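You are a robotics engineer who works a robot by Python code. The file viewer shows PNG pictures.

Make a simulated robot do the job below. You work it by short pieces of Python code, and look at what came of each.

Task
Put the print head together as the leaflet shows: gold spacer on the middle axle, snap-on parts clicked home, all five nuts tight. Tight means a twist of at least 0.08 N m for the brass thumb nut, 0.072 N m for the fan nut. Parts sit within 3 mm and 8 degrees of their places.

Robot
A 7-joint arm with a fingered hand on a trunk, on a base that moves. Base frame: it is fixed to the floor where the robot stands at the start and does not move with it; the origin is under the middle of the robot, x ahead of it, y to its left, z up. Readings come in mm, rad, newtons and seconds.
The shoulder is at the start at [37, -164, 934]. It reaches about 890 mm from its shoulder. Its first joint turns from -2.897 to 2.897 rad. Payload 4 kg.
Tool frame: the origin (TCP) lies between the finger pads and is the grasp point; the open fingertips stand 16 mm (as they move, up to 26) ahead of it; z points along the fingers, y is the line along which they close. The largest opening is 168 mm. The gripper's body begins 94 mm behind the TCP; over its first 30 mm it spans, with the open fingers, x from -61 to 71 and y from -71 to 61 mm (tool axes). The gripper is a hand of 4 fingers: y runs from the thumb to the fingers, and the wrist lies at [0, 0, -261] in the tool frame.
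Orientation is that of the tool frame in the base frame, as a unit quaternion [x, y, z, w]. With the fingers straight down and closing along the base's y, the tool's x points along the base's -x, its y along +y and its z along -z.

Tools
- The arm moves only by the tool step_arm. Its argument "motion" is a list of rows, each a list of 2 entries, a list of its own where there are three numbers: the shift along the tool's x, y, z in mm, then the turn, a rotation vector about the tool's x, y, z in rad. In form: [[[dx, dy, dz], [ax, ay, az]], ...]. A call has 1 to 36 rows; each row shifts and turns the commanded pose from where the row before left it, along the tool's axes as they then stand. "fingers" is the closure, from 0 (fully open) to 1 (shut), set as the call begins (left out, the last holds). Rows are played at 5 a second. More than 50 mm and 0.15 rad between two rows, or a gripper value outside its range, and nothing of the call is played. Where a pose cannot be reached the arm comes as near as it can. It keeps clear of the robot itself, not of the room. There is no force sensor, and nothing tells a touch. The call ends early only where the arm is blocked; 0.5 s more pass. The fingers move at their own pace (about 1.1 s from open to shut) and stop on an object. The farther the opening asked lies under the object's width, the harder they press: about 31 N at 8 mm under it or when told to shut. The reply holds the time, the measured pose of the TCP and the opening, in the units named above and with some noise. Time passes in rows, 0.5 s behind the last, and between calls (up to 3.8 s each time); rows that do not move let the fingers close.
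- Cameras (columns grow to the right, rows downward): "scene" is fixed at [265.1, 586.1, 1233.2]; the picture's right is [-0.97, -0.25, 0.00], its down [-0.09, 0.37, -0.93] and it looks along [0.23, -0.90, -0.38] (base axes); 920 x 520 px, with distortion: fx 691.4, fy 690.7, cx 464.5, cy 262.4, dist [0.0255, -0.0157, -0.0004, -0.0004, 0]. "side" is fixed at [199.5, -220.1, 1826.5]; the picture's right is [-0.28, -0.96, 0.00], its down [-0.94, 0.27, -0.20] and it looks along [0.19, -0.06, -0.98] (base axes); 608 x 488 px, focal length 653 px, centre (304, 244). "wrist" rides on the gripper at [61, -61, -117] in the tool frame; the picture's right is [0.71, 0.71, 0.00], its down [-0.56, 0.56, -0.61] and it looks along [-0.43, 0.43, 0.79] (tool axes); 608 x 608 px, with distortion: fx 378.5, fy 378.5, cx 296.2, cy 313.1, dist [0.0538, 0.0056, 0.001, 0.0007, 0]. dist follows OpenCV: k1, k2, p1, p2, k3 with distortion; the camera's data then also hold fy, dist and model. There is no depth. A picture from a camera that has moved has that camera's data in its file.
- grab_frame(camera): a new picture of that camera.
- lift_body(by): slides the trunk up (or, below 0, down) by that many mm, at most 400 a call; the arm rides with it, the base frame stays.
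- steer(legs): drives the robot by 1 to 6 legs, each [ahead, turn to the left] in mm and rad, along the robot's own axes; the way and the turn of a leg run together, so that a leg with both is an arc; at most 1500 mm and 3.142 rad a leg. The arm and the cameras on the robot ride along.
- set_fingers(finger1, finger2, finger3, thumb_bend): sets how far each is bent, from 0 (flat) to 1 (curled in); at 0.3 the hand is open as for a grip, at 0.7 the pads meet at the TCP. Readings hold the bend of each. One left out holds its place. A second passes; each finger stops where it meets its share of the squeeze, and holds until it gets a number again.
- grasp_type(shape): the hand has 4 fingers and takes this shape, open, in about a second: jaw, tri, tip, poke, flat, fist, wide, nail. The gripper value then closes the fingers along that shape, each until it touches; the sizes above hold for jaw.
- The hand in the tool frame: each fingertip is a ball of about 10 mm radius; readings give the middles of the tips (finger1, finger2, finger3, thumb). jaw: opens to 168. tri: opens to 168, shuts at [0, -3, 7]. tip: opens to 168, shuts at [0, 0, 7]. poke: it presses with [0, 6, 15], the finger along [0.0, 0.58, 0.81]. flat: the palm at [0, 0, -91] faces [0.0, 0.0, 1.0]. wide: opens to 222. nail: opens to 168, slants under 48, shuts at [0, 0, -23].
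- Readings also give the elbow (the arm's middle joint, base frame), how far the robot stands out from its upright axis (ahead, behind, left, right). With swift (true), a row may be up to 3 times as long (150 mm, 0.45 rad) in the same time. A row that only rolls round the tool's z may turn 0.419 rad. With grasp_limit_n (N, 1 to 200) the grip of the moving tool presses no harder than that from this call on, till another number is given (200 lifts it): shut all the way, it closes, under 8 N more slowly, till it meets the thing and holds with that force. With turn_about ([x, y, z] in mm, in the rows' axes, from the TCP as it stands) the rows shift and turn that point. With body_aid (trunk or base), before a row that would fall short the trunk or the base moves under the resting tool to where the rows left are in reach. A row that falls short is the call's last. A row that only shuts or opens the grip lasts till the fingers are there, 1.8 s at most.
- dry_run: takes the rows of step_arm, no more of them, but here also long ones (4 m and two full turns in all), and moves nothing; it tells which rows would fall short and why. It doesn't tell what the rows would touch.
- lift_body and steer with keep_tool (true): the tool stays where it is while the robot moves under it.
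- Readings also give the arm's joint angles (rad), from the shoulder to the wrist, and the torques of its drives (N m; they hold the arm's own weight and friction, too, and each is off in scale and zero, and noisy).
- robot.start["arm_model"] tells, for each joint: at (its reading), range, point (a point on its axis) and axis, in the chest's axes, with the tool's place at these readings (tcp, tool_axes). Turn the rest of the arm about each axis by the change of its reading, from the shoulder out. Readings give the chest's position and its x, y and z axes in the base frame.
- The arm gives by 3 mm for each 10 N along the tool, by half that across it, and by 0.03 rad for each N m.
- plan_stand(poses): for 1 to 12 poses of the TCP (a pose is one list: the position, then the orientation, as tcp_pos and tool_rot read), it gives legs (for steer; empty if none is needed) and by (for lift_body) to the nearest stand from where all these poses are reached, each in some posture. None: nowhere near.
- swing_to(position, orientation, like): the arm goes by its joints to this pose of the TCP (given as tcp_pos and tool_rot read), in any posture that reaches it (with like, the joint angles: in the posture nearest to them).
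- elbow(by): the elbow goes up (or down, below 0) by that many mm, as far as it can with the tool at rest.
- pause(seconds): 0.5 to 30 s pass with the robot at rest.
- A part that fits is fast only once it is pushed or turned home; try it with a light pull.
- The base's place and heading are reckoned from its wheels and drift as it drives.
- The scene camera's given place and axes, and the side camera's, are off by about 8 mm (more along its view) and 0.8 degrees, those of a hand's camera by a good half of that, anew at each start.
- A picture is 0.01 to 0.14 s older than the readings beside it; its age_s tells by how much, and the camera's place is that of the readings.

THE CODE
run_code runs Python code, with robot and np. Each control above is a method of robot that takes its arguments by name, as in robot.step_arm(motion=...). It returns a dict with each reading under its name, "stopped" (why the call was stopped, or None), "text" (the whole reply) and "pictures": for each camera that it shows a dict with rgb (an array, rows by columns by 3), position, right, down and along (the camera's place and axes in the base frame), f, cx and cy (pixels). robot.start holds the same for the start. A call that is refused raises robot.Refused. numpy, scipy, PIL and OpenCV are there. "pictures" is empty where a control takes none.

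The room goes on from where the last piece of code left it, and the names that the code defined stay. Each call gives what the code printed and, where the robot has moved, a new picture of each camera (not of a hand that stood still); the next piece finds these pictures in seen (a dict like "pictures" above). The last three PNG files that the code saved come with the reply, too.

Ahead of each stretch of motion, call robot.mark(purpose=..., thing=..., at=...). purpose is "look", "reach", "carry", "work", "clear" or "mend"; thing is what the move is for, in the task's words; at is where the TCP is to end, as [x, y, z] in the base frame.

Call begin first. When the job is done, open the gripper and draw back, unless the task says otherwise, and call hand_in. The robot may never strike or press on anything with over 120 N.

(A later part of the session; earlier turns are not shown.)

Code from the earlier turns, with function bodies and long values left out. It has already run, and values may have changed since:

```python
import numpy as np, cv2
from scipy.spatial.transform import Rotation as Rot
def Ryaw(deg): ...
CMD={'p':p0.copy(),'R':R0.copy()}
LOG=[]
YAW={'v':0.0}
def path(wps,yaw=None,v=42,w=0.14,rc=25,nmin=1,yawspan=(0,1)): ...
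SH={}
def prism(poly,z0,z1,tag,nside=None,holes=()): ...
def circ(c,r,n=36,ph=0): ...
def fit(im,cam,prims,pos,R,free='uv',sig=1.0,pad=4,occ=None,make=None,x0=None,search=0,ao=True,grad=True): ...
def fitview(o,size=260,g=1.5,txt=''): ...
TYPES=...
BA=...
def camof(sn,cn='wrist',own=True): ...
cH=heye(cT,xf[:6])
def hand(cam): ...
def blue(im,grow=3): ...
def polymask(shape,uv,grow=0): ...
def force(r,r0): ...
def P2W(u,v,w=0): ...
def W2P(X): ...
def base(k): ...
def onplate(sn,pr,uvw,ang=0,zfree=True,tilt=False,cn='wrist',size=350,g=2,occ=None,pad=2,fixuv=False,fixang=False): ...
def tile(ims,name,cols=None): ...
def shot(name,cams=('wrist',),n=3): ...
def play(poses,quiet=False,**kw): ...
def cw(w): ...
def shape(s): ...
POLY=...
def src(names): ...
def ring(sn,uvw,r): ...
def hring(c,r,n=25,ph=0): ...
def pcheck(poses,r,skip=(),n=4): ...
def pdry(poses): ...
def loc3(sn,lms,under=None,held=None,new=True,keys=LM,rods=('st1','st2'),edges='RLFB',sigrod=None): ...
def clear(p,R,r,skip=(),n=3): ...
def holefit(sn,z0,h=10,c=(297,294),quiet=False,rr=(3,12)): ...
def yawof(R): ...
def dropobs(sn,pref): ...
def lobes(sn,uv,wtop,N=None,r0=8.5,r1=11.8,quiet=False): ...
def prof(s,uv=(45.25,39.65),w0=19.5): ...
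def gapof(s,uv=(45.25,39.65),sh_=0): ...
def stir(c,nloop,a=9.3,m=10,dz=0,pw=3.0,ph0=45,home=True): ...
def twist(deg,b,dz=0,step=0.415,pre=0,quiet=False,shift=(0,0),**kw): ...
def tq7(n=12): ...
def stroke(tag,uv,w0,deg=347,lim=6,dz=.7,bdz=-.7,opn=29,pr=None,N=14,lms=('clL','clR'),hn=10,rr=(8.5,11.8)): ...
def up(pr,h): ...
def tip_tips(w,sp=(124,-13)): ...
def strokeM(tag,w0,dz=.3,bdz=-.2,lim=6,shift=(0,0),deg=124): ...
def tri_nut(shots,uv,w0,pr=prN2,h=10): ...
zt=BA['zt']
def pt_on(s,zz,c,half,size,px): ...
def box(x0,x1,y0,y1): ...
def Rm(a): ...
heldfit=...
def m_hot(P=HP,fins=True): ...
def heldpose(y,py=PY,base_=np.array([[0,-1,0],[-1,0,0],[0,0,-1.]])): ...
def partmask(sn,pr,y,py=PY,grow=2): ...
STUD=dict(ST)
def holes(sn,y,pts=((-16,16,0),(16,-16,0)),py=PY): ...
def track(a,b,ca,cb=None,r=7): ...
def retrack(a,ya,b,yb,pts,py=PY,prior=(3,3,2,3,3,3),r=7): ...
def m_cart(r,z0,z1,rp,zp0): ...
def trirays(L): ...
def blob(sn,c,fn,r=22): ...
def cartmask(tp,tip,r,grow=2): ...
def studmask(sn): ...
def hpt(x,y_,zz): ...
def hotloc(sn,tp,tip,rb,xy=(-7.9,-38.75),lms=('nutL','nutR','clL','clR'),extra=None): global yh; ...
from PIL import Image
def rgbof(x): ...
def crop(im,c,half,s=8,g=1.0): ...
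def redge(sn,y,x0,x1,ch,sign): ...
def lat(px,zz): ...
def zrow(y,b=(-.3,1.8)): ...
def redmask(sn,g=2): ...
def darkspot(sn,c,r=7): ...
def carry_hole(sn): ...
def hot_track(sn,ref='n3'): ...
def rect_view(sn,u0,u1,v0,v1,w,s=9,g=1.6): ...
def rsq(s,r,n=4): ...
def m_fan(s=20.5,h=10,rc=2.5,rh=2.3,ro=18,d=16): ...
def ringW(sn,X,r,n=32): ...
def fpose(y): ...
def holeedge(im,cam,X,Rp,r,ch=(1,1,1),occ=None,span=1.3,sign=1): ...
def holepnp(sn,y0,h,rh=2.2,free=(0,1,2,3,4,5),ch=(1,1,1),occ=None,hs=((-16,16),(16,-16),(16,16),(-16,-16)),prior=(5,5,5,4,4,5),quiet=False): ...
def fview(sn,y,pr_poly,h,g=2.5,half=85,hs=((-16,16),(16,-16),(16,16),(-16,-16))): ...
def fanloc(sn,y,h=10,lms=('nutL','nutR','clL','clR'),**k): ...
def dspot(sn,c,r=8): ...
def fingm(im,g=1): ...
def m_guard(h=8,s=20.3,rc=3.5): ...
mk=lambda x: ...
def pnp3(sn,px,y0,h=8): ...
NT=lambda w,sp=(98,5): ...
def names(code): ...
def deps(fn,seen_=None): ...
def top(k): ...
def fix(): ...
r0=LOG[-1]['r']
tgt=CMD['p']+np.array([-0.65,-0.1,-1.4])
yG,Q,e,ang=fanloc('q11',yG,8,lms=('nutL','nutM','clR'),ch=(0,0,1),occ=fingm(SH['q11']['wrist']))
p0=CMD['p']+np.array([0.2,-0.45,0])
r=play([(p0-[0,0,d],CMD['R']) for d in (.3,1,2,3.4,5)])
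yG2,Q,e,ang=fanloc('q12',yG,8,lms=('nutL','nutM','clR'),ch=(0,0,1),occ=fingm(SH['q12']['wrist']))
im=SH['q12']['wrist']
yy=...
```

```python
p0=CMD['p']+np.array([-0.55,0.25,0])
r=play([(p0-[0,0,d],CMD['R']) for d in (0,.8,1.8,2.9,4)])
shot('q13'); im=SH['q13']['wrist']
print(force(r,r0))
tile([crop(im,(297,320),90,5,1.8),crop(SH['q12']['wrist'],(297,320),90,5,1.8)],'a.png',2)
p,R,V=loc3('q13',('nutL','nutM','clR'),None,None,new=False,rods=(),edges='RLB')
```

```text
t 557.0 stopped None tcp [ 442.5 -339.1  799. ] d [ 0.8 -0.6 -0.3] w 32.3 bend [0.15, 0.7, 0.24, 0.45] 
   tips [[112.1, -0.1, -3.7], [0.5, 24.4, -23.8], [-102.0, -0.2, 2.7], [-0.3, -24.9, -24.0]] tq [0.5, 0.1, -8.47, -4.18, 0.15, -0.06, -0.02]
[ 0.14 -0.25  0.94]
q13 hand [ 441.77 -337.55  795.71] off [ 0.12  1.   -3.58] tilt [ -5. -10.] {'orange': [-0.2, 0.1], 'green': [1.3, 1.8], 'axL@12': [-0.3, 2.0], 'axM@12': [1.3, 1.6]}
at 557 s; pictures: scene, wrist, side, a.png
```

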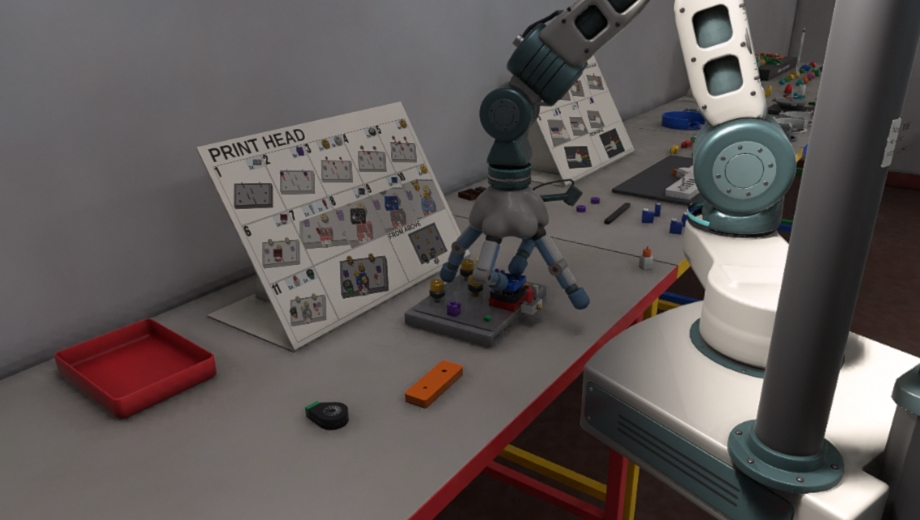

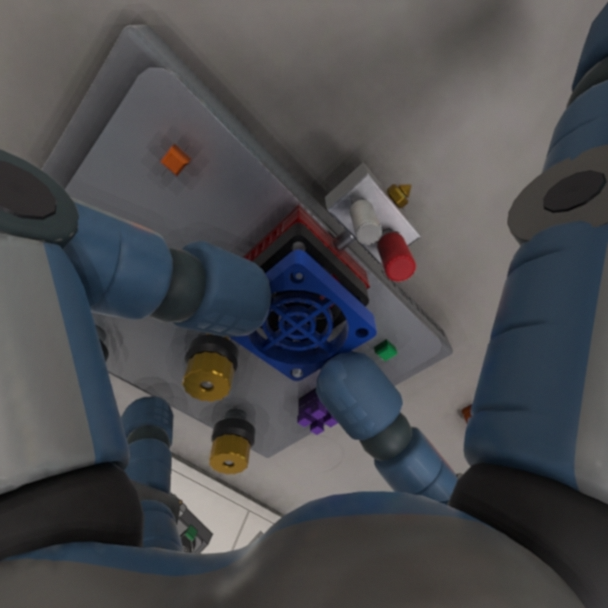

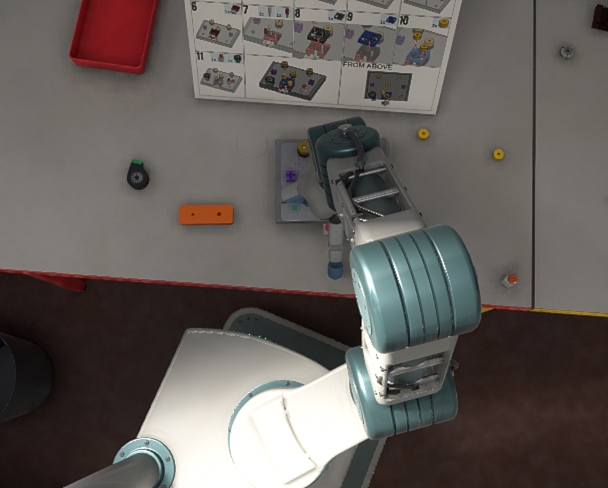

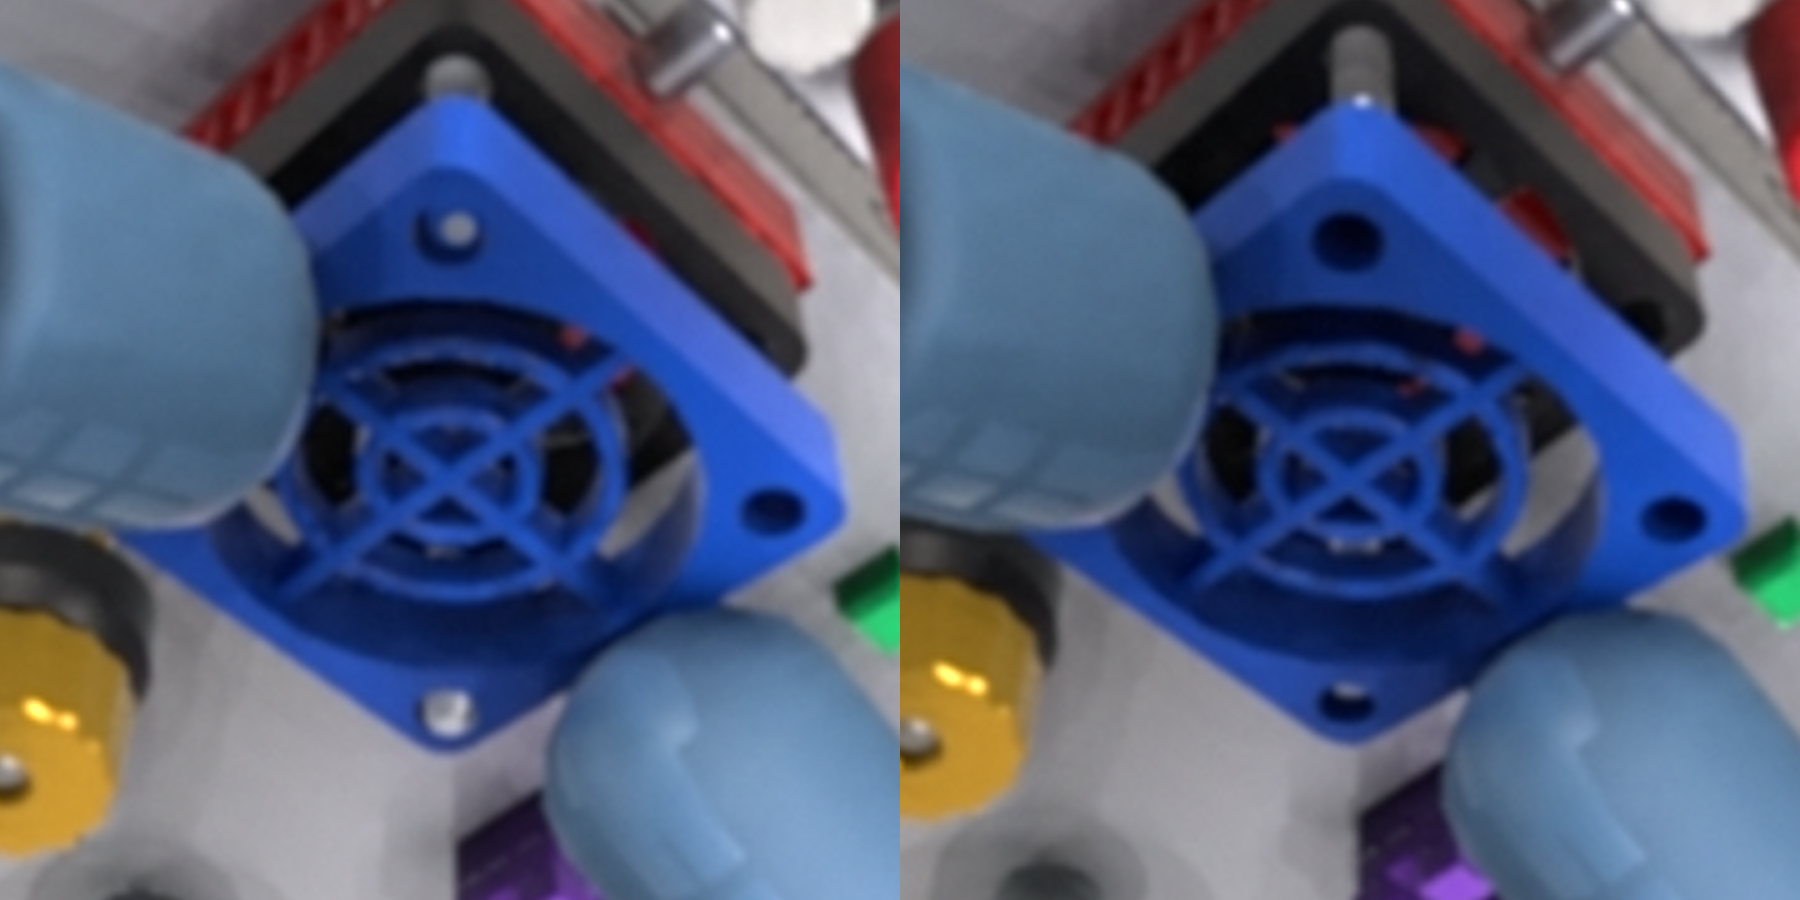

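```python
p0=CMD['p']+np.array([-0.4,0.35,0])
poses=[(p0-[0,0,d],CMD['R']) for d in (1,2.6,4.5,6.4,8)]
print(pcheck(poses,np.array([[112,0,-4],[0,24.5,-22],[-102,0,3],[0,-24.5,-22]]),n=5))
r=play(poses)
shot('q14'); im=SH['q14']['wrist']
print(force(r,r0))
tile([crop(im,(297,320),90,5,1.8)],'a.png',2)
p,R,V=loc3('q14',('nutL','nutM','clR'),None,None,new=False,rods=(),edges='RLB'); print(W2P(p))
```

```text
[(3.5, 'plate'), (4.0, 'fanM'), (4.4, 'st1'), (6.4, 'st2'), (323.4, 'wall')]
t 558.2 stopped None tcp [ 440.8 -338.7  790.7] d [-0.5 -0.5 -0.6] w 31.9 bend [0.15, 0.71, 0.24, 0.45] 
   tips [[112.1, -0.1, -3.7], [0.0, 24.5, -25.0], [-102.0, -0.2, 2.7], [-0.6, -25.1, -22.9]] tq [1.24, 0.6, -8.82, -3.8, 0.92, -0.07, -0.01]
[ 1.1   1.77 -0.42]
q14 hand [ 441.14 -336.83  789.1 ] off [-0.12  1.37 -2.19] tilt [-6. -7.] {'orange': [-0.4, -0.7], 'green': [-0.4, 0.3], 'axL@12': [0.1, -0.5], 'axM@12': [0.9, -0.6]}
[  0.92 -54.75  16.1 ]
at 558 s; pictures: scene, wrist, side, a.png
```

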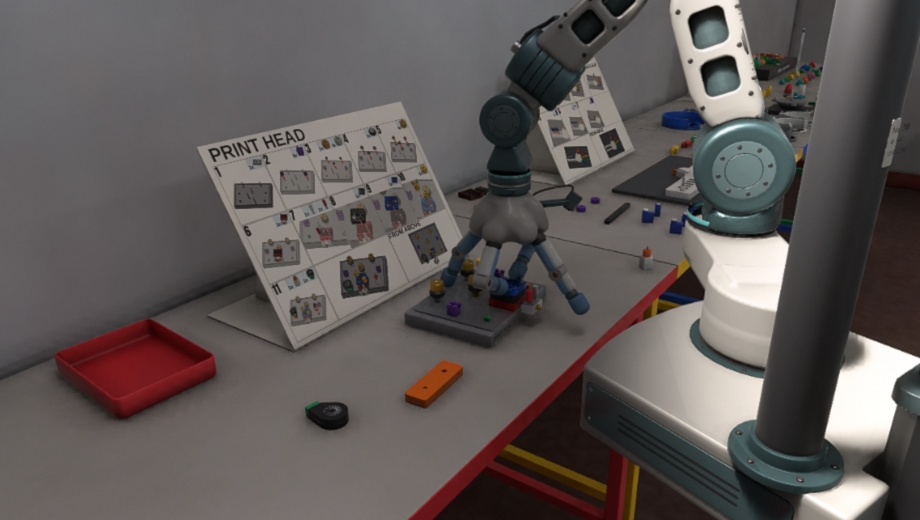

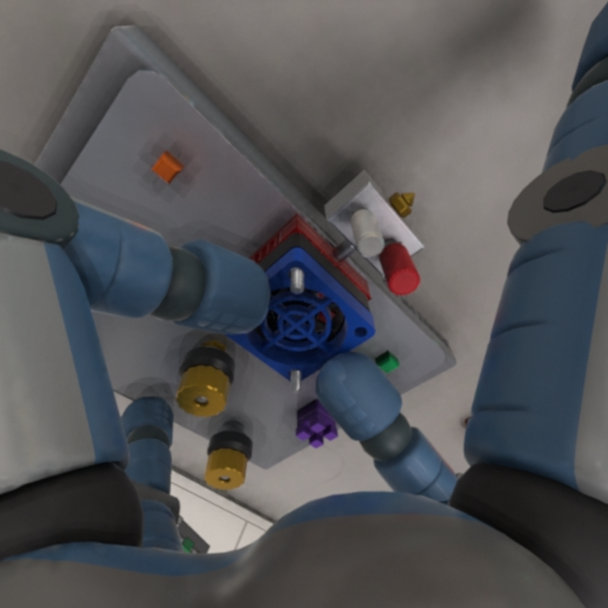

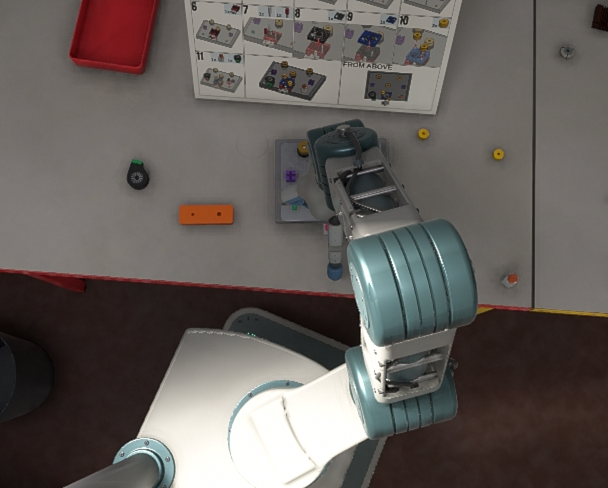

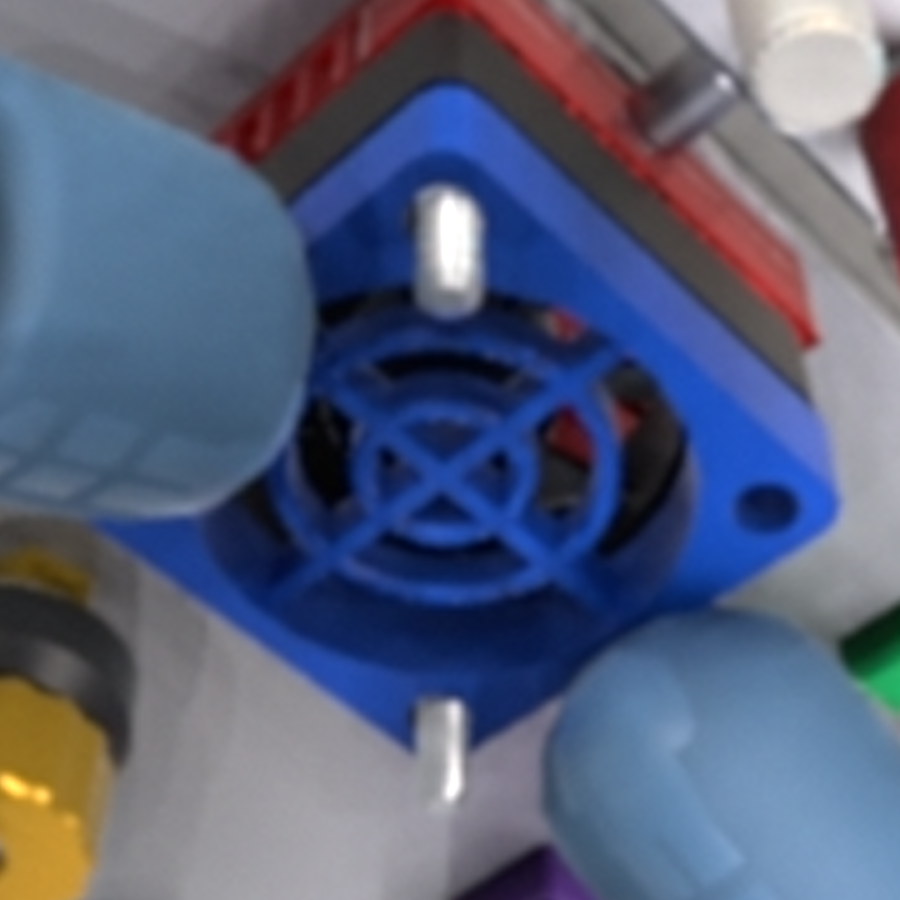

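```python
R=CMD['R']; p0=CMD['p']-[0,0,0.6]
poses=[(p0,R)]*2+[(p0+[0,0,d],R) for d in (5,16,32,48,58,62)]
robot.mark(purpose='clear',thing='fan guard',at=[float(v) for v in poses[-1][0]])
r=play(poses,fingers=cw(46),grasp_limit_n=30)
shot('q15',('wrist','scene'))
p,R_,V=loc3('q15',('nutL','nutR','nutM','clL','clR'),None,None,new=False,rods=(),edges='RLB')
im=SH['q15']['wrist']
y,v=onplate('q15',m_guard(),(0.2,-54.9,22),ang=0,zfree=True,size=500,g=1.8,occ=fingm(im,2)|studmask('q15')|polymask((608,608,3),ring('q15',(0.2,-54.9,30),16),0),pad=2)
tile([crop(im,(297,220),85,5,1.7),crop(SH['q15']['scene'],(520,295),40,10,1.4)],'a.png')
print(TYPES['ynut'],BA['h']['ynut'])
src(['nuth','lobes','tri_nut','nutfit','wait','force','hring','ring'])
```

```text
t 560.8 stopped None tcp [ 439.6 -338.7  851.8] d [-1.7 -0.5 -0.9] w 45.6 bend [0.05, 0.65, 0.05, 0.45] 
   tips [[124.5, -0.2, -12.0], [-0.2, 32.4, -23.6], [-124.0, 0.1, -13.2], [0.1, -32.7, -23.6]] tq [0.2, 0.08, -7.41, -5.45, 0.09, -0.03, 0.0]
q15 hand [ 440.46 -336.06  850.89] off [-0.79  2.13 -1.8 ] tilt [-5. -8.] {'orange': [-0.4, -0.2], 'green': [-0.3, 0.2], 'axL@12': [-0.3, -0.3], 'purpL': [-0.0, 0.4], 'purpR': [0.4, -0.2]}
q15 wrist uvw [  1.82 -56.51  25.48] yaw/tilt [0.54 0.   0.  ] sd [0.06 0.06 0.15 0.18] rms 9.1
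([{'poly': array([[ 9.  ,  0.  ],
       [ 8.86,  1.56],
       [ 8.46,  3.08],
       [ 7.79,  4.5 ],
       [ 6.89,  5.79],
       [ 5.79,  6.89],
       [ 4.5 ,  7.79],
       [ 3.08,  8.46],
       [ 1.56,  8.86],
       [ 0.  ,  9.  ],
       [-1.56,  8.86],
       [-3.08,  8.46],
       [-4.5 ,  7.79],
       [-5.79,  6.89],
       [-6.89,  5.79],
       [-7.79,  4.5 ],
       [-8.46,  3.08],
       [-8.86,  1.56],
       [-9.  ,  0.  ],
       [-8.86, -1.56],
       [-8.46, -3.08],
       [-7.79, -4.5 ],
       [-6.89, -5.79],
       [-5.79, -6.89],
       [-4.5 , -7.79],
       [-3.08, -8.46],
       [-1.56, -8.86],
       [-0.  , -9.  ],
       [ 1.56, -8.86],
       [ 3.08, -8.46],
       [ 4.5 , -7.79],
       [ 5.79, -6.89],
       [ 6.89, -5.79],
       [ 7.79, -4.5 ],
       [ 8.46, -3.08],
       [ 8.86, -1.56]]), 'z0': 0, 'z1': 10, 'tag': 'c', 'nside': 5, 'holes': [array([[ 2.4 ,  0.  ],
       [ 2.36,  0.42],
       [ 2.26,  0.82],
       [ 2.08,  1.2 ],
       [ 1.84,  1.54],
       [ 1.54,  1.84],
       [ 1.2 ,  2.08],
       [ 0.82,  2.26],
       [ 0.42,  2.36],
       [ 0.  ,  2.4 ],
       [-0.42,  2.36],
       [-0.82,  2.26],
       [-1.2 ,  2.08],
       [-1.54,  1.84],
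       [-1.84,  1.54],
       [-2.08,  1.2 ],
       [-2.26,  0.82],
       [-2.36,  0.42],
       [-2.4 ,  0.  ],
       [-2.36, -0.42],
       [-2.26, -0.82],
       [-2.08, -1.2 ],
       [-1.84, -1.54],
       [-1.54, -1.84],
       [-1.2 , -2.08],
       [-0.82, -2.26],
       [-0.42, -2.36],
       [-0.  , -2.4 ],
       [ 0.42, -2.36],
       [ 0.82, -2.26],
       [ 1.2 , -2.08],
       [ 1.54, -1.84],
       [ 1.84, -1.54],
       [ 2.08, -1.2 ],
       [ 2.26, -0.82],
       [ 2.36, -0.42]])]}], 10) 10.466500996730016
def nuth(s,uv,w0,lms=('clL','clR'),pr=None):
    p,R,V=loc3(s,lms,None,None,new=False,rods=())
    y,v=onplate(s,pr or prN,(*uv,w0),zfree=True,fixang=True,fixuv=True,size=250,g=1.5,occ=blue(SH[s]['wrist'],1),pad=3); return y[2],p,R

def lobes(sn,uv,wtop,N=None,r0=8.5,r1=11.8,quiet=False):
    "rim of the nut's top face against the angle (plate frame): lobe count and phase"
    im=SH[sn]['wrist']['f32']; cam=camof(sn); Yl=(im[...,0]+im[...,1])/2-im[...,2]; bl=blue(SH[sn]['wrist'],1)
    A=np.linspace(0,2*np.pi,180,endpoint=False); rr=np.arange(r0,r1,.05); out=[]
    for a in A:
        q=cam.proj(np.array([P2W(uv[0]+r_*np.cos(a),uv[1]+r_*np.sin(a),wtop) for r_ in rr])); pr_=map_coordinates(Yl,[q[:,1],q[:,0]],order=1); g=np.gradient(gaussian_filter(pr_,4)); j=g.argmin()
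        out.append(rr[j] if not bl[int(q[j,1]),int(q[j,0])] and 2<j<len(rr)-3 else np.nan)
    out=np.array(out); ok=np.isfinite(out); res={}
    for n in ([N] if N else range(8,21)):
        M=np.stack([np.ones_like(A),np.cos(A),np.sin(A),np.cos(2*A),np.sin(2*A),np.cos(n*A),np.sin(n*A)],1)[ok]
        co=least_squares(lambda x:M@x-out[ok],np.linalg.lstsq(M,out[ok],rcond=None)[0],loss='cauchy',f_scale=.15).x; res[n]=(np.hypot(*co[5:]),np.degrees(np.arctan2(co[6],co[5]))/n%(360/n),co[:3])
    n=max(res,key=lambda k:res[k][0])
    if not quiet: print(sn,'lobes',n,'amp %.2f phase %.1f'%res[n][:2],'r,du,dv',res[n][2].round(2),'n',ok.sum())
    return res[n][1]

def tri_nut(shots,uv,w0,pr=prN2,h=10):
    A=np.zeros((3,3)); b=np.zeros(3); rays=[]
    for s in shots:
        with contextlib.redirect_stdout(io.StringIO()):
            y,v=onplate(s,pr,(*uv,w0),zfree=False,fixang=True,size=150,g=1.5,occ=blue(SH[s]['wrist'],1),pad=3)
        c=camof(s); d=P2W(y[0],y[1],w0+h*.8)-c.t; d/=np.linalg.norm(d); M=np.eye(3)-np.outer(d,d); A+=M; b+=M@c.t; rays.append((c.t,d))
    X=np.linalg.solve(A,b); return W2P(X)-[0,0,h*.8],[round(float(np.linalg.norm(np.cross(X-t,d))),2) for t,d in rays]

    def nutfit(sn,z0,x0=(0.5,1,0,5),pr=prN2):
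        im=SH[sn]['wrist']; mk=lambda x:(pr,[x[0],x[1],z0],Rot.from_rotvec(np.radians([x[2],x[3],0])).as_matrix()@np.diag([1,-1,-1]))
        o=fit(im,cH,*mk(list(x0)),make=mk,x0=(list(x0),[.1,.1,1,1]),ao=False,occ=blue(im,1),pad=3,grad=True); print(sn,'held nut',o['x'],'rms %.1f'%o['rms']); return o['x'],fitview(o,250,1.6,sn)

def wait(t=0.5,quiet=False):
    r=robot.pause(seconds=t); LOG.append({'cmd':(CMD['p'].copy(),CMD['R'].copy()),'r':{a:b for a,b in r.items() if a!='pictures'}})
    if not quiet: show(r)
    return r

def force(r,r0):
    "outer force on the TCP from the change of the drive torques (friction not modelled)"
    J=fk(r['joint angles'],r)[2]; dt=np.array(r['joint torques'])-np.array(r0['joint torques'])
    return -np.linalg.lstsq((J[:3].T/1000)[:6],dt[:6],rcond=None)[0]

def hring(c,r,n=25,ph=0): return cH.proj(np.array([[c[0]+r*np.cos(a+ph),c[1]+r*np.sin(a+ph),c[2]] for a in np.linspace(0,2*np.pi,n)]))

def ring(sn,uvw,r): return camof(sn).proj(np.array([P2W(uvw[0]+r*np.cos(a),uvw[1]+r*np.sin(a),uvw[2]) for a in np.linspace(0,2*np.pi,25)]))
at 561 s; pictures: scene, wrist, side, a.png
```

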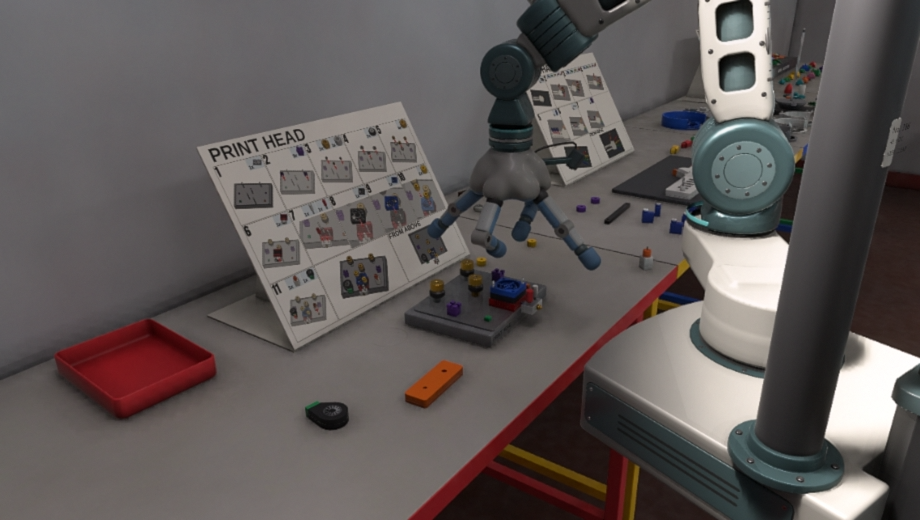

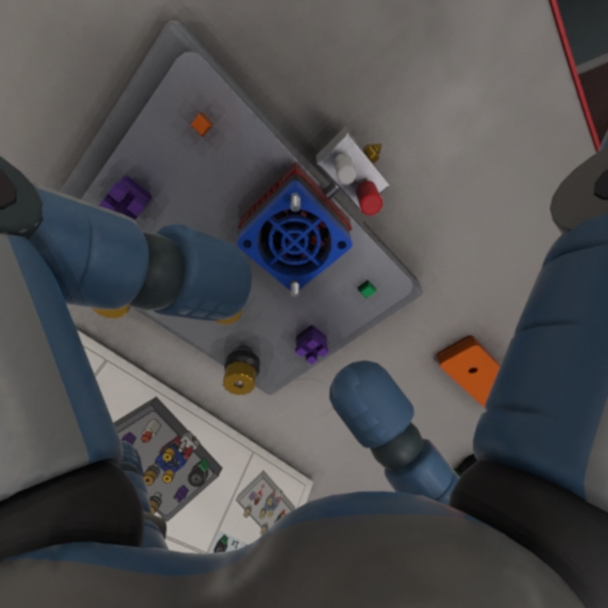

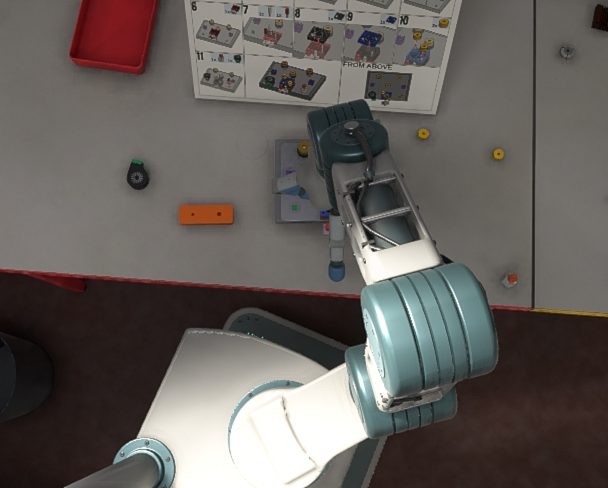

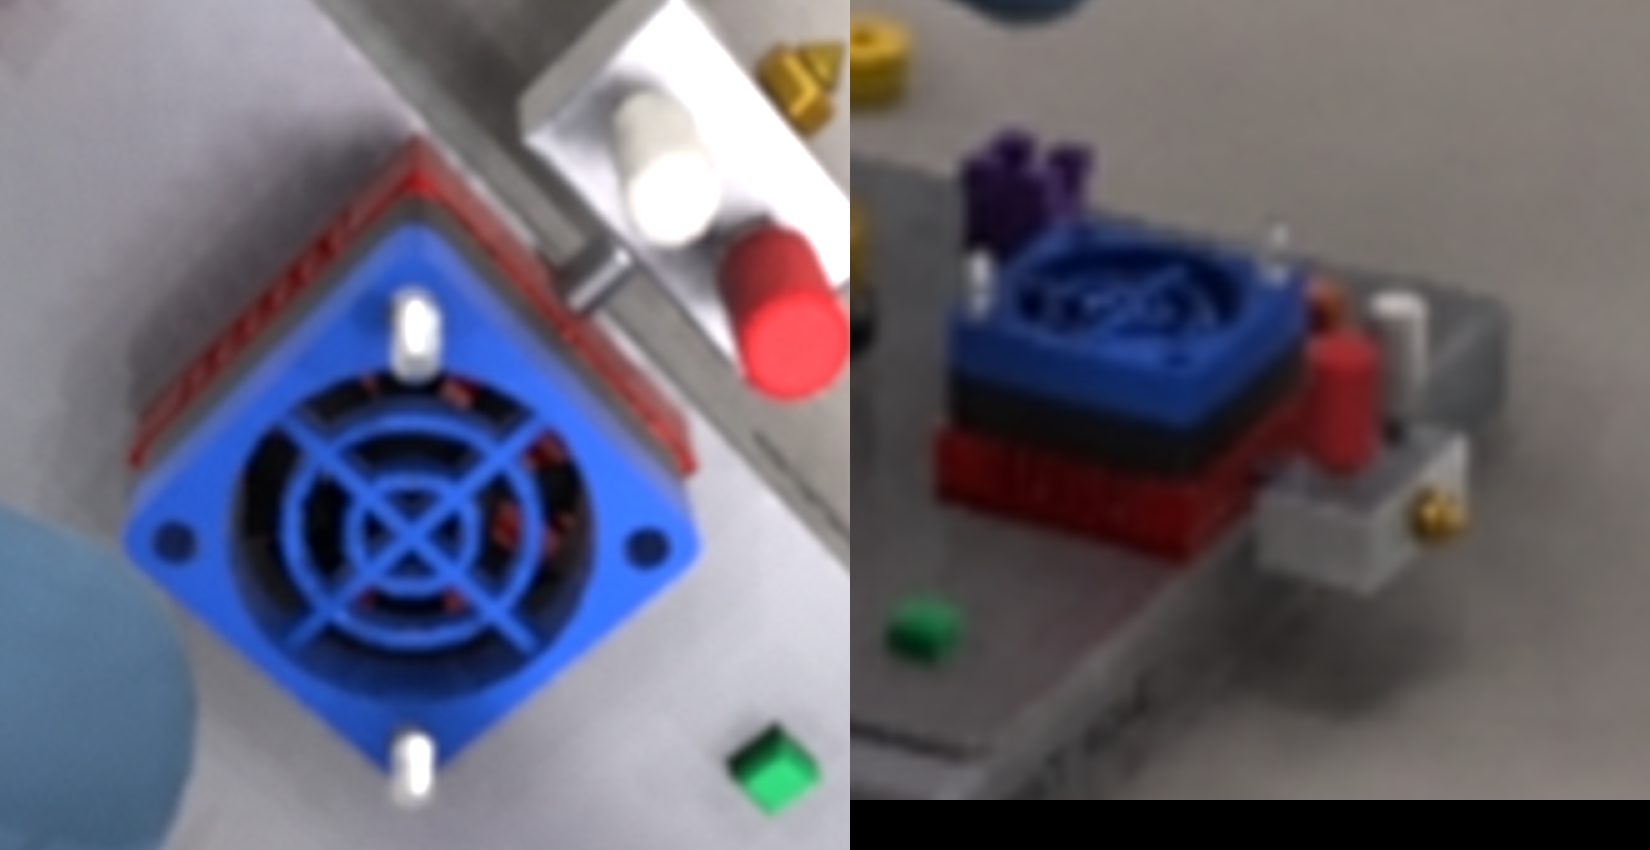

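```python
POLY['fanM']=(POLY['fanM'][0],24.5+30)
def m_yn(r=9,h=10,rh=2.3): return [prism(circ((0,0),r,36),0,h,'c',5,holes=[circ((0,0),rh,20)])]
prY=m_yn()
V=[]
for sn,k in (('q4','yn2'),('q7','yn2'),('q4','yn1'),('q7','yn1'),('q5','yn1'),('n10','yn1'),('n9','yn1')):
    cam=camof(sn); im=SH[sn]['wrist']; b=base(k); x0=[b[0],b[1],9,10]
    mk=lambda x:(m_yn(x[2],x[3]),[x[0],x[1],zt],np.eye(3))
    o=fit(im,cam,*mk(x0),make=mk,x0=(x0,[.3,.3,.15,.3]),ao=False,occ=blue(im,2),pad=4); print(sn,k,b[:2],o['x'],'%.1f'%o['rms']); V.append(fitview(o,230,1.5,sn))
tile(V,'a.png')
# logged brass nut sequence, for reference
i0=[i for i,l in enumerate(LOG) if l['r'].get('time_s',0)>300][0]
for l in LOG[i0:i0+75]:
    r=l['r']; q=W2P(l['cmd'][0]); print(r['time_s'],q.round(1).tolist(),round(r['tcp_pos'][2]-773,1),'q7',r['joint angles'][6],r['grip_width'],r['joint torques'][6])
```

```text
q4 yn2 [ 454.15 -637.51] [ 454.9  -637.77    8.84   10.27] 5.4
q7 yn2 [ 454.15 -637.51] [ 454.99 -636.52    8.78   10.74] 5.7
q4 yn1 [ 525.64 -526.  ] [ 525.99 -526.08    8.82   10.61] 7.1
q7 yn1 [ 525.64 -526.  ] [ 526.48 -524.29    8.86   10.59] 7.8
q5 yn1 [ 525.64 -526.  ] [ 526.32 -525.45    8.87   10.54] 7.2
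n10 yn1 [ 525.64 -526.  ] [ 525.6  -525.76    8.69   10.42] 4.1
n9 yn1 [ 525.64 -526.  ] [ 525.68 -525.92    8.72   10.24] 4.6
303.1 [46.9, 41.8, 35.3] 34.3 q7 2.901 16.4 -0.01
308.1 [47.0, 41.6, 36.0] 34.4 q7 -2.868 29.3 0.03
312.4 [46.9, 41.8, 35.3] 35.3 q7 2.908 16.2 0.11
312.9 [46.9, 41.8, 35.3] 35.3 q7 2.904 16.2 0.04
313.4 [46.9, 41.8, 35.3] 35.3 q7 2.904 16.1 0.08
313.9 [46.9, 41.8, 35.3] 35.3 q7 2.904 16.1 0.1
316.0 [46.0, 42.2, 35.6] 35.5 q7 1.763 29.6 0.02
317.8 [46.4, 42.2, 35.6] 35.3 q7 2.168 15.6 0.15
318.4 [46.4, 42.2, 35.6] 35.1 q7 2.164 15.8 0.14
318.9 [46.4, 42.2, 35.6] 35.2 q7 2.164 15.8 0.16
320.6 [46.4, 42.2, 65.6] 66.6 q7 2.18 32.1 -0.03
326.3 [-310.3, -68.9, 7.0] 5.2 q7 0.103 32.1 0.0
327.4 [-310.3, -68.9, -7.0] -5.4 q7 0.103 32.7 -0.06
328.3 [-310.3, -68.9, -3.9] -4.8 q7 0.105 14.2 -0.01
329.8 [-310.3, -68.9, 16.1] 13.8 q7 0.105 16.8 -0.04
334.1 [-44.6, 42.4, 51.5] 50.9 q7 -2.838 16.8 -0.02
334.8 [-42.8, 42.4, 50.3] 50.9 q7 -2.841 16.8 -0.06
335.8 [-42.2, 42.7, 46.3] 46.5 q7 -2.845 16.9 -0.02
336.9 [-42.5, 42.6, 40.8] 41.7 q7 -2.843 16.8 -0.03
340.6 [-42.7, 42.7, 40.0] 41.2 q7 2.859 16.8 0.01
345.1 [-42.5, 42.6, 37.0] 36.8 q7 -2.848 30.0 0.01
350.5 [-42.7, 42.8, 36.3] 36.6 q7 2.855 15.2 -0.02
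355.0 [-42.5, 42.6, 37.0] 37.0 q7 -2.845 28.1 -0.03
359.5 [-42.7, 42.8, 36.3] 36.4 q7 2.869 14.7 -0.03
364.4 [-42.5, 42.6, 37.0] 37.2 q7 -2.841 28.2 0.03
368.7 [-42.7, 42.8, 36.3] 34.8 q7 2.864 17.8 0.03
373.2 [-42.5, 42.6, 37.0] 35.4 q7 -2.845 27.3 0.04
377.9 [-42.7, 42.8, 36.3] 35.8 q7 2.875 14.8 0.28
378.4 [-42.7, 42.8, 36.3] 35.7 q7 2.876 14.7 0.22
380.1 [-42.7, 42.8, 66.3] 65.6 q7 2.88 31.0 -0.03
384.7 [-150.5, -135.7, 49.0] 47.9 q7 1.126 31.0 -0.06
385.6 [-150.5, -135.7, 49.0] 48.0 q7 1.127 166.3 -0.01
386.9 [-150.9, -135.9, 29.9] 28.9 q7 1.134 84.6 0.01
389.0 [-151.2, -136.0, 5.0] 4.4 q7 1.131 31.6 -0.06
389.9 [-150.4, -136.2, -8.3] -4.6 q7 1.115 31.8 -0.07
390.3 [-149.5, -136.4, -6.8] -4.5 q7 1.114 31.9 -0.04
391.2 [-149.5, -136.4, -6.3] -5.6 q7 1.112 16.3 0.0
392.9 [-149.5, -136.4, 13.7] 13.5 q7 1.112 18.1 -0.01
398.4 [1.5, 2.4, 52.0] 54.3 q7 -2.073 17.7 -0.05
399.1 [1.9, 1.8, 48.1] 49.6 q7 -2.075 17.7 0.0
400.0 [1.8, 1.7, 44.1] 46.8 q7 -2.073 17.7 0.03
400.9 [1.9, 1.6, 39.7] 42.2 q7 -2.073 17.7 0.01
402.6 [1.9, 1.6, 35.7] 36.6 q7 -2.073 28.7 -0.01
405.3 [1.5, -0.5, 33.9] 36.8 q7 0.075 17.3 0.04
407.7 [2.3, 0.9, 34.9] 36.9 q7 -2.077 26.8 0.04
410.3 [1.5, -0.5, 34.6] 35.6 q7 0.084 17.4 0.04
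412.8 [2.3, 0.9, 34.8] 35.1 q7 -2.073 26.8 0.02
415.3 [1.5, -0.5, 34.5] 35.6 q7 0.075 17.4 -0.04
417.8 [2.3, 0.9, 34.7] 35.4 q7 -2.077 25.9 0.01
420.3 [1.5, -0.5, 34.4] 35.5 q7 0.08 17.5 -0.04
422.8 [2.3, 0.9, 34.7] 36.0 q7 -2.07 25.3 0.02
425.1 [1.5, -0.5, 34.5] 35.4 q7 0.091 14.0 -0.04
427.6 [2.3, 0.9, 34.8] 36.1 q7 -2.075 25.3 0.01
429.9 [1.5, -0.5, 34.5] 36.0 q7 0.08 16.0 0.03
432.4 [2.3, 0.9, 34.8] 38.2 q7 -2.077 27.1 0.02
434.5 [1.5, -0.5, 34.6] 36.4 q7 0.086 16.5 0.03
436.9 [2.3, 0.9, 34.9] 36.8 q7 -2.073 28.0 0.04
439.2 [1.5, -0.5, 34.6] 37.0 q7 0.082 15.8 -0.02
441.7 [2.3, 0.9, 34.9] 37.3 q7 -2.084 27.3 0.01
444.2 [1.5, -0.5, 34.7] 36.6 q7 0.087 19.1 0.04
446.7 [2.3, 0.9, 35.0] 38.5 q7 -2.075 28.1 -0.04
449.2 [1.5, -0.5, 34.7] 37.1 q7 0.08 18.2 0.01
451.6 [2.3, 0.9, 35.0] 38.0 q7 -2.086 28.7 0.03
454.3 [1.5, -0.5, 34.8] 38.4 q7 0.082 18.1 -0.04
456.9 [2.3, 0.9, 35.1] 38.0 q7 -2.073 27.3 -0.04
459.5 [1.5, -0.5, 34.8] 38.1 q7 0.075 18.1 0.11
460.0 [1.5, -0.5, 34.8] 38.1 q7 0.073 18.1 0.03
460.5 [1.5, -0.5, 34.8] 38.1 q7 0.073 18.1 0.05
463.0 [2.3, 0.9, 32.6] 37.3 q7 -2.077 27.7 0.01
465.5 [1.7, -0.5, 32.4] 36.8 q7 -0.047 18.6 0.09
466.0 [1.7, -0.5, 32.4] 36.7 q7 -0.049 18.6 0.08
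466.6 [1.7, -0.5, 32.4] 36.7 q7 -0.049 18.6 0.09
468.2 [2.3, -0.1, 31.2] 35.4 q7 -0.84 26.6 0.01
469.9 [1.9, -0.4, 31.2] 35.0 q7 -0.274 17.9 0.29
470.5 [1.9, -0.4, 31.2] 35.0 q7 -0.278 17.9 0.3
at 561 s; pictures: a.png
```

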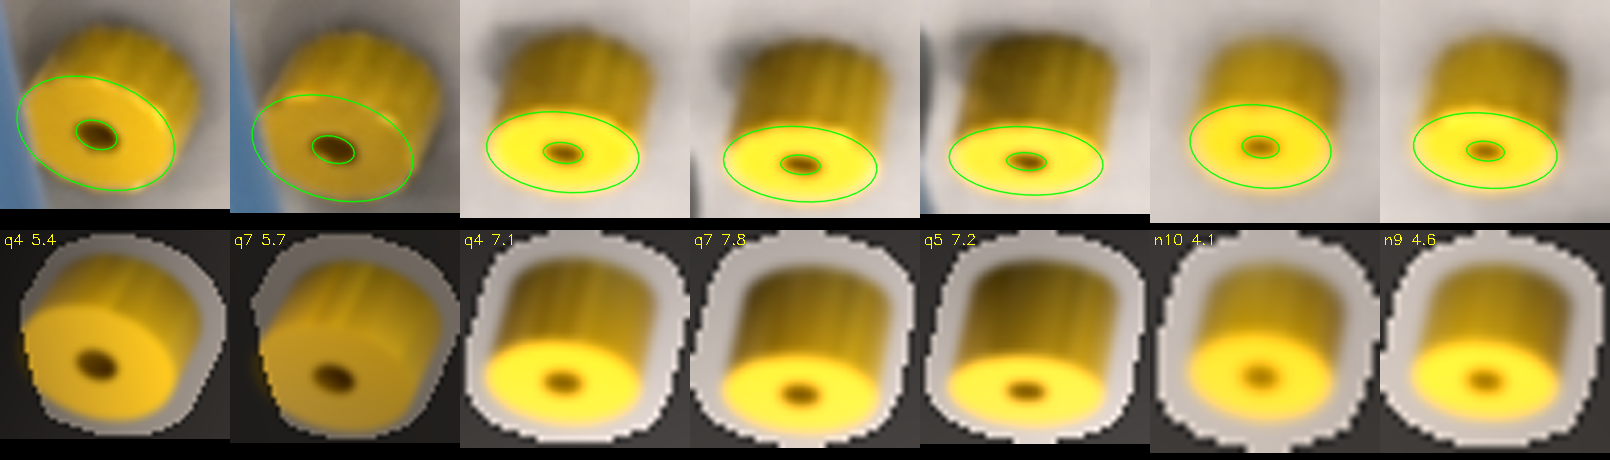

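```python
for l in LOG:
    if l['r'].get('time_s') in (334.1,340.6,303.1,308.1): p=l['cmd'][0]; print(l['r']['time_s'],round(yawof(l['cmd'][1]),1),'az',np.degrees(np.arctan2(p[1]+163,p[0]-119)).round(1),l['r']['joint angles'])
Y1=np.array([525.7,-525.9,zt]); Y2=np.array([454.6,-637.4,zt])
for yw in range(-20,61,10): print(yw,clear(Y1+[0,0,17],Ryaw(yw),25,skip=('yn1',),n=2),clear(Y1+[0,0,60],Ryaw(yw),25,skip=('yn1',),n=1))
for k in ('st1','st2'):
    X=P2W(*STUD[k],47.5); print(k,X,np.degrees(np.arctan2(X[1]+163,X[0]-119)),sorted(set(sum([clear(X,Ryaw(a),23,skip=(k,),n=3) for a in range(0,90,10)],[])))[:6])
```

```text
303.1 73.0 az -31.2 [-0.131, -0.019, 0.208, 2.222, 0.01, 0.714, 2.901]
308.1 60.0 az -31.3 [0.529, -0.963, 0.361, 1.99, 0.009, 0.794, -2.868]
334.1 70.0 az -20.1 [0.307, -0.951, 0.274, 2.054, 0.01, 0.817, -2.838]
340.6 83.0 az -20.3 [-0.421, 0.138, 0.154, 2.274, 0.005, 0.717, 2.859]
-20 [(-2.6, 'leaflet'), (19.7, 'jig')] [(18.5, 'leaflet')]
-10 [(-1.7, 'leaflet'), (15.6, 'jig')] [(19.3, 'leaflet')]
0 [(0.7, 'leaflet'), (14.5, 'jig')] [(21.7, 'leaflet')]
10 [(4.5, 'leaflet'), (16.6, 'jig')] [(25.6, 'leaflet')]
20 [(9.7, 'leaflet'), (20.1, 'jig')] [(30.8, 'leaflet')]
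30 [(9.5, 'leaflet'), (24.8, 'jig')] [(30.5, 'leaflet')]
40 [(4.9, 'leaflet'), (30.6, 'jig')] [(25.5, 'leaflet')]
50 [(0.4, 'leaflet'), (32.1, 'jig')] [(21.4, 'leaflet')]
60 [(-1.9, 'leaflet'), (25.8, 'jig')] [(19.2, 'leaflet')]
st1 [ 460.6  -324.73  820.5 ] -25.33496316468098 [(-1.4, 'fanM'), (-0.4, 'nutM'), (-0.1, 'nutM'), (0.4, 'nutM'), (1.4, 'nutM'), (1.8, 'st2')]
st2 [ 421.12 -346.86  820.5 ] -31.322696030594972 [(-5.1, 'redM'), (-5.1, 'whiteM'), (-4.9, 'whiteM'), (-4.8, 'redM'), (-4.1, 'redM'), (-4.0, 'whiteM')]
at 561 s; pictures: none, as the robot has not moved
```

```python
fix()
yw=25; tgt=Y1+[0,0,28]-np.array([-0.8,1.0,-1.0])-Ryaw(yw)@np.array([0,1.2,0])
poses,y1=path([[tgt[0]-22,tgt[1]+14,CMD['p'][2]-10],tgt+[0,0,22],tgt],yaw=yw,rc=30,nmin=9,yawspan=(0,.6))
print(tgt,len(poses),pcheck(poses,24.5,n=4),pcheck(poses[:4],80,n=3),pcheck(poses[:6],50,n=3))
robot.mark(purpose='reach',thing='fan nut',at=[float(v) for v in tgt-[0,0,11]])
shape('jaw')
print(pdry(poses))
r=play(poses,fingers=cw(30)); YAW['v']=y1
shot('r1')
def ynfit(sn,x0,free=(0,1,2),dims=(8.8,10.4),size=300):
    im=SH[sn]['wrist']; x0=np.array(x0,float); fr=list(free); pr=m_yn(*dims)
    def full(x): y=x0.copy(); y[fr]=x; return y
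    mk_=lambda x:(pr,full(x)[:3],Rot.from_rotvec(np.radians([*full(x)[3:5],0])).as_matrix()@np.diag([1,-1,-1]))
    o=fit(im,cH,*mk_(x0[fr]),make=mk_,x0=(list(x0[fr]),list(np.array([.1,.1,.2,.8,.8])[fr])),ao=False,occ=blue(im,1),pad=3); y=full(o['x']); print(sn,'nut base',y,'rms %.1f'%o['rms']); return y,fitview(o,size,1.5,sn)
p,R=hand(camof('r1')); zz=p[2]-zt; print('table z',zz)
y,v=ynfit('r1',[0,1.2,zz,0,0],free=(0,1))
tile([crop(SH['r1']['wrist'],(297,280),60,7,1.6),v],'a.png')
```

```text
[ 527.01 -527.99  777.47] 11 [(7.2, 'yn1'), (14.9, 'leaflet'), (17.1, 'st2'), (17.8, 'st1')] [(15.6, 'st1'), (25.5, 'fanM'), (29.4, 'nutR')] [(16.4, 'st1'), (23.3, 'nutR'), (23.9, 'axR')]
t 561.7 stopped None tcp [ 439.9 -337.4  853.3] d [-1.4  0.8  0.6] w 167.2 bend [0.29, 0.32, 0.29, 0.3] 
   tips [[94.8, 0.0, 6.1], [0.5, 88.3, 8.9], [-93.8, -0.3, 6.1], [-0.1, -93.0, 7.0]] tq [0.45, 0.09, -7.92, -5.47, 0.13, 0.01, -0.01]
every row is in reach
t 564.4 stopped None tcp [ 525.9 -529.2  777. ] d [-1.1 -1.2 -0.5] w 29.6 bend [0.63, 0.63, 0.63, 0.63] 
   tips [[24.7, 0.0, 7.9], [-0.4, 24.9, 7.3], [-24.9, 0.0, 6.5], [0.3, -23.6, 6.8]] tq [0.73, 0.36, -14.26, -5.64, 0.16, -0.17, -0.05]
table z 27.755612361488716
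r1 nut base [-0.68  1.15 27.76  0.    0.  ] rms 5.9
at 564 s; pictures: scene, wrist, side, a.png
```

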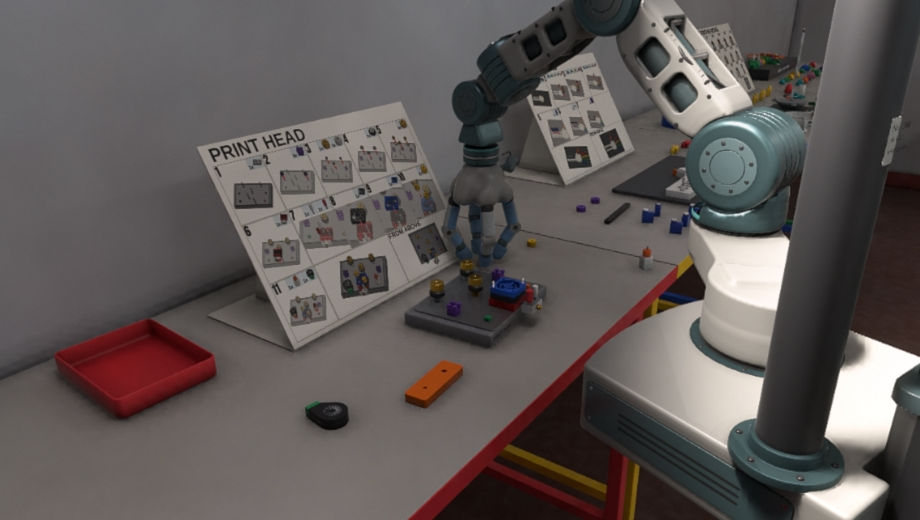

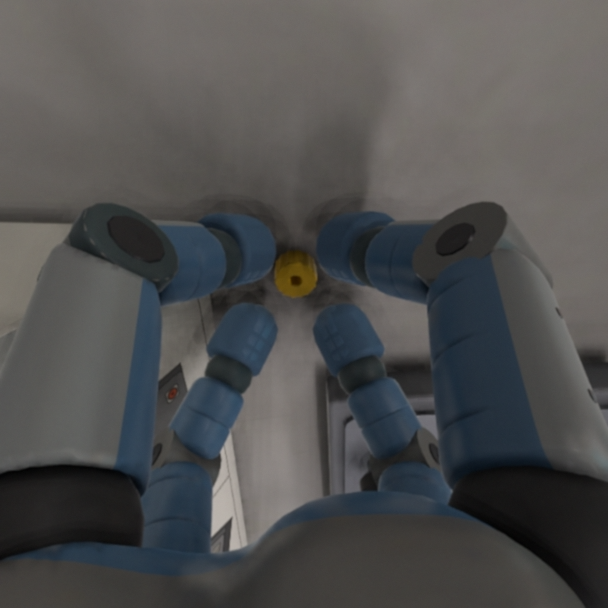

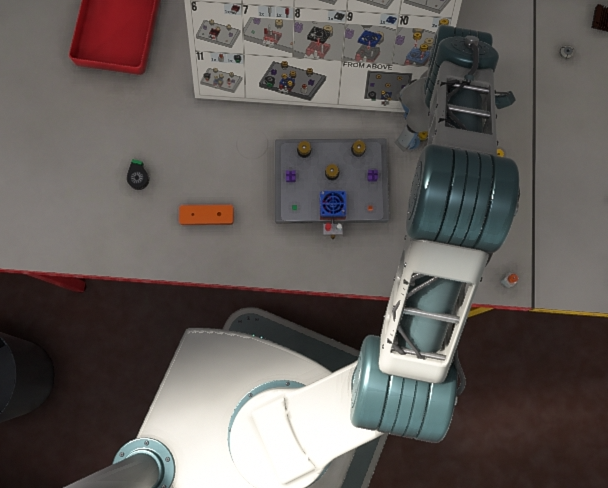

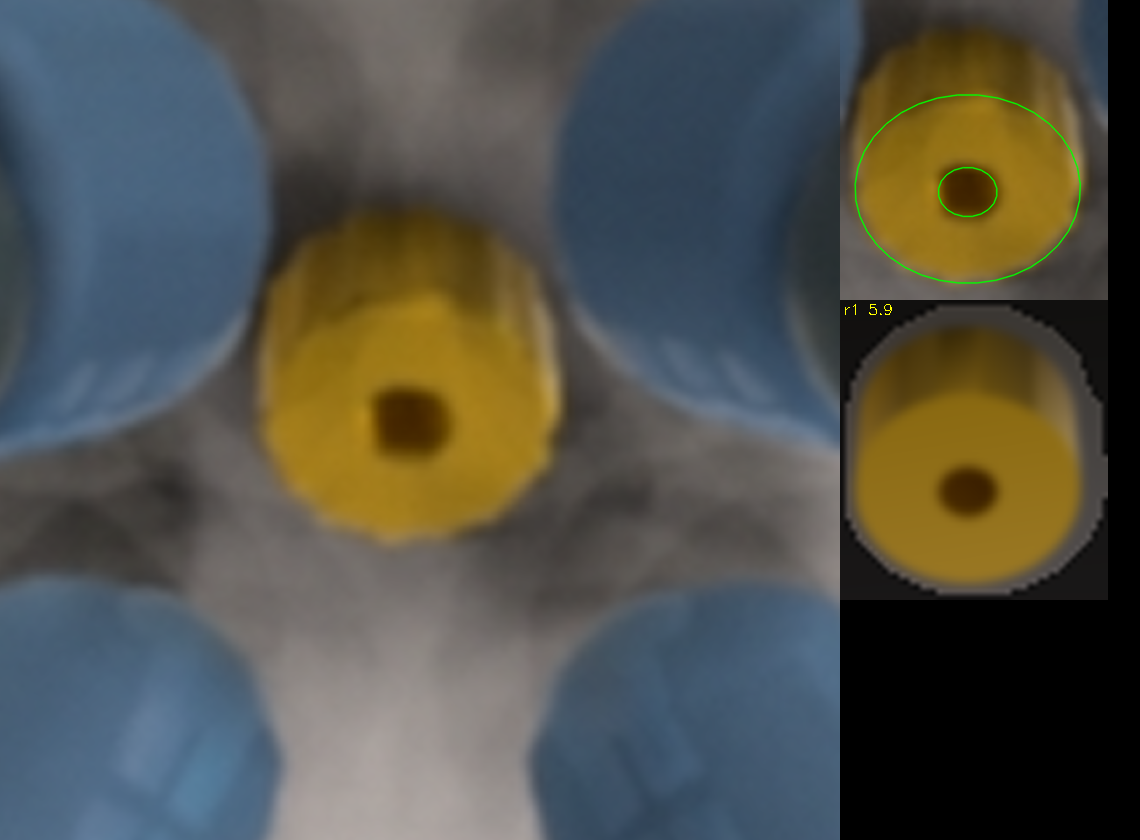

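```python
r0=LOG[-1]['r']
tgt=CMD['p']+CMD['R']@np.array([-0.6,0.0,11.6])
r=play([(CMD['p']+(tgt-CMD['p'])*a,CMD['R']) for a in (.35,.7,.9,1)]); print(force(r,r0))
shot('r2'); p,R=hand(camof('r2')); zz=p[2]-zt; print('table z',zz); y,v=ynfit('r2',[0,1.2,zz,0,0],free=(0,1))
assert np.hypot(y[0],y[1]-1.2)<2 and zz<18.8
R=CMD['R']; p0=CMD['p']+[0,0,0.3]
poses=[(p0,R)]*4+[(p0+[-.15*d,.12*d,d],R) for d in (2,6,13,19,22)]
robot.mark(purpose='carry',thing='fan nut',at=[float(v) for v in poses[-1][0]])
r=play(poses,fingers=1.0,grasp_limit_n=5)
shot('r3'); y,v2=ynfit('r3',[0,1.2,17.5,0,0],free=(0,1,3,4)); bY=holefit('r3',17.5,h=10.4)
tile([crop(SH['r3']['wrist'],(297,285),50,8,1.6),v,v2],'a.png')
```

```text
t 565.4 stopped None tcp [ 525.7 -529.9  768.2] d [-1.9 -2.2  2.3] w 29.6 bend [0.63, 0.63, 0.63, 0.63] 
   tips [[24.7, 0.0, 7.9], [-0.4, 24.9, 7.3], [-24.1, 0.0, 6.1], [0.3, -23.6, 6.8]] tq [0.42, 0.58, -12.46, -4.73, 0.07, -0.23, 0.04]
[-0.45  0.12  4.47]
table z 18.609940280660794
r2 nut base [ 1.03  1.75 18.61  0.    0.  ] rms 6.2
t 568.3 stopped None tcp [ 524.5 -526.7  787.6] d [ 0.2 -1.6 -0.6] w 13.3 bend [0.67, 0.67, 0.67, 0.67] 
   tips [[14.4, 0.3, 7.0], [0.2, 17.1, 5.6], [-15.7, 0.2, 6.3], [0.1, -16.1, 5.0]] tq [0.39, 0.43, -14.0, -5.7, 0.06, -0.01, -0.04]
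r3 nut base [ 0.88  2.11 17.5   8.07 10.02] rms 9.5
r3 bore px [295.29 295.03] xy,r [-0.81  1.24  2.27] mad 0.13
at 568 s; pictures: scene, wrist, side, a.png
```

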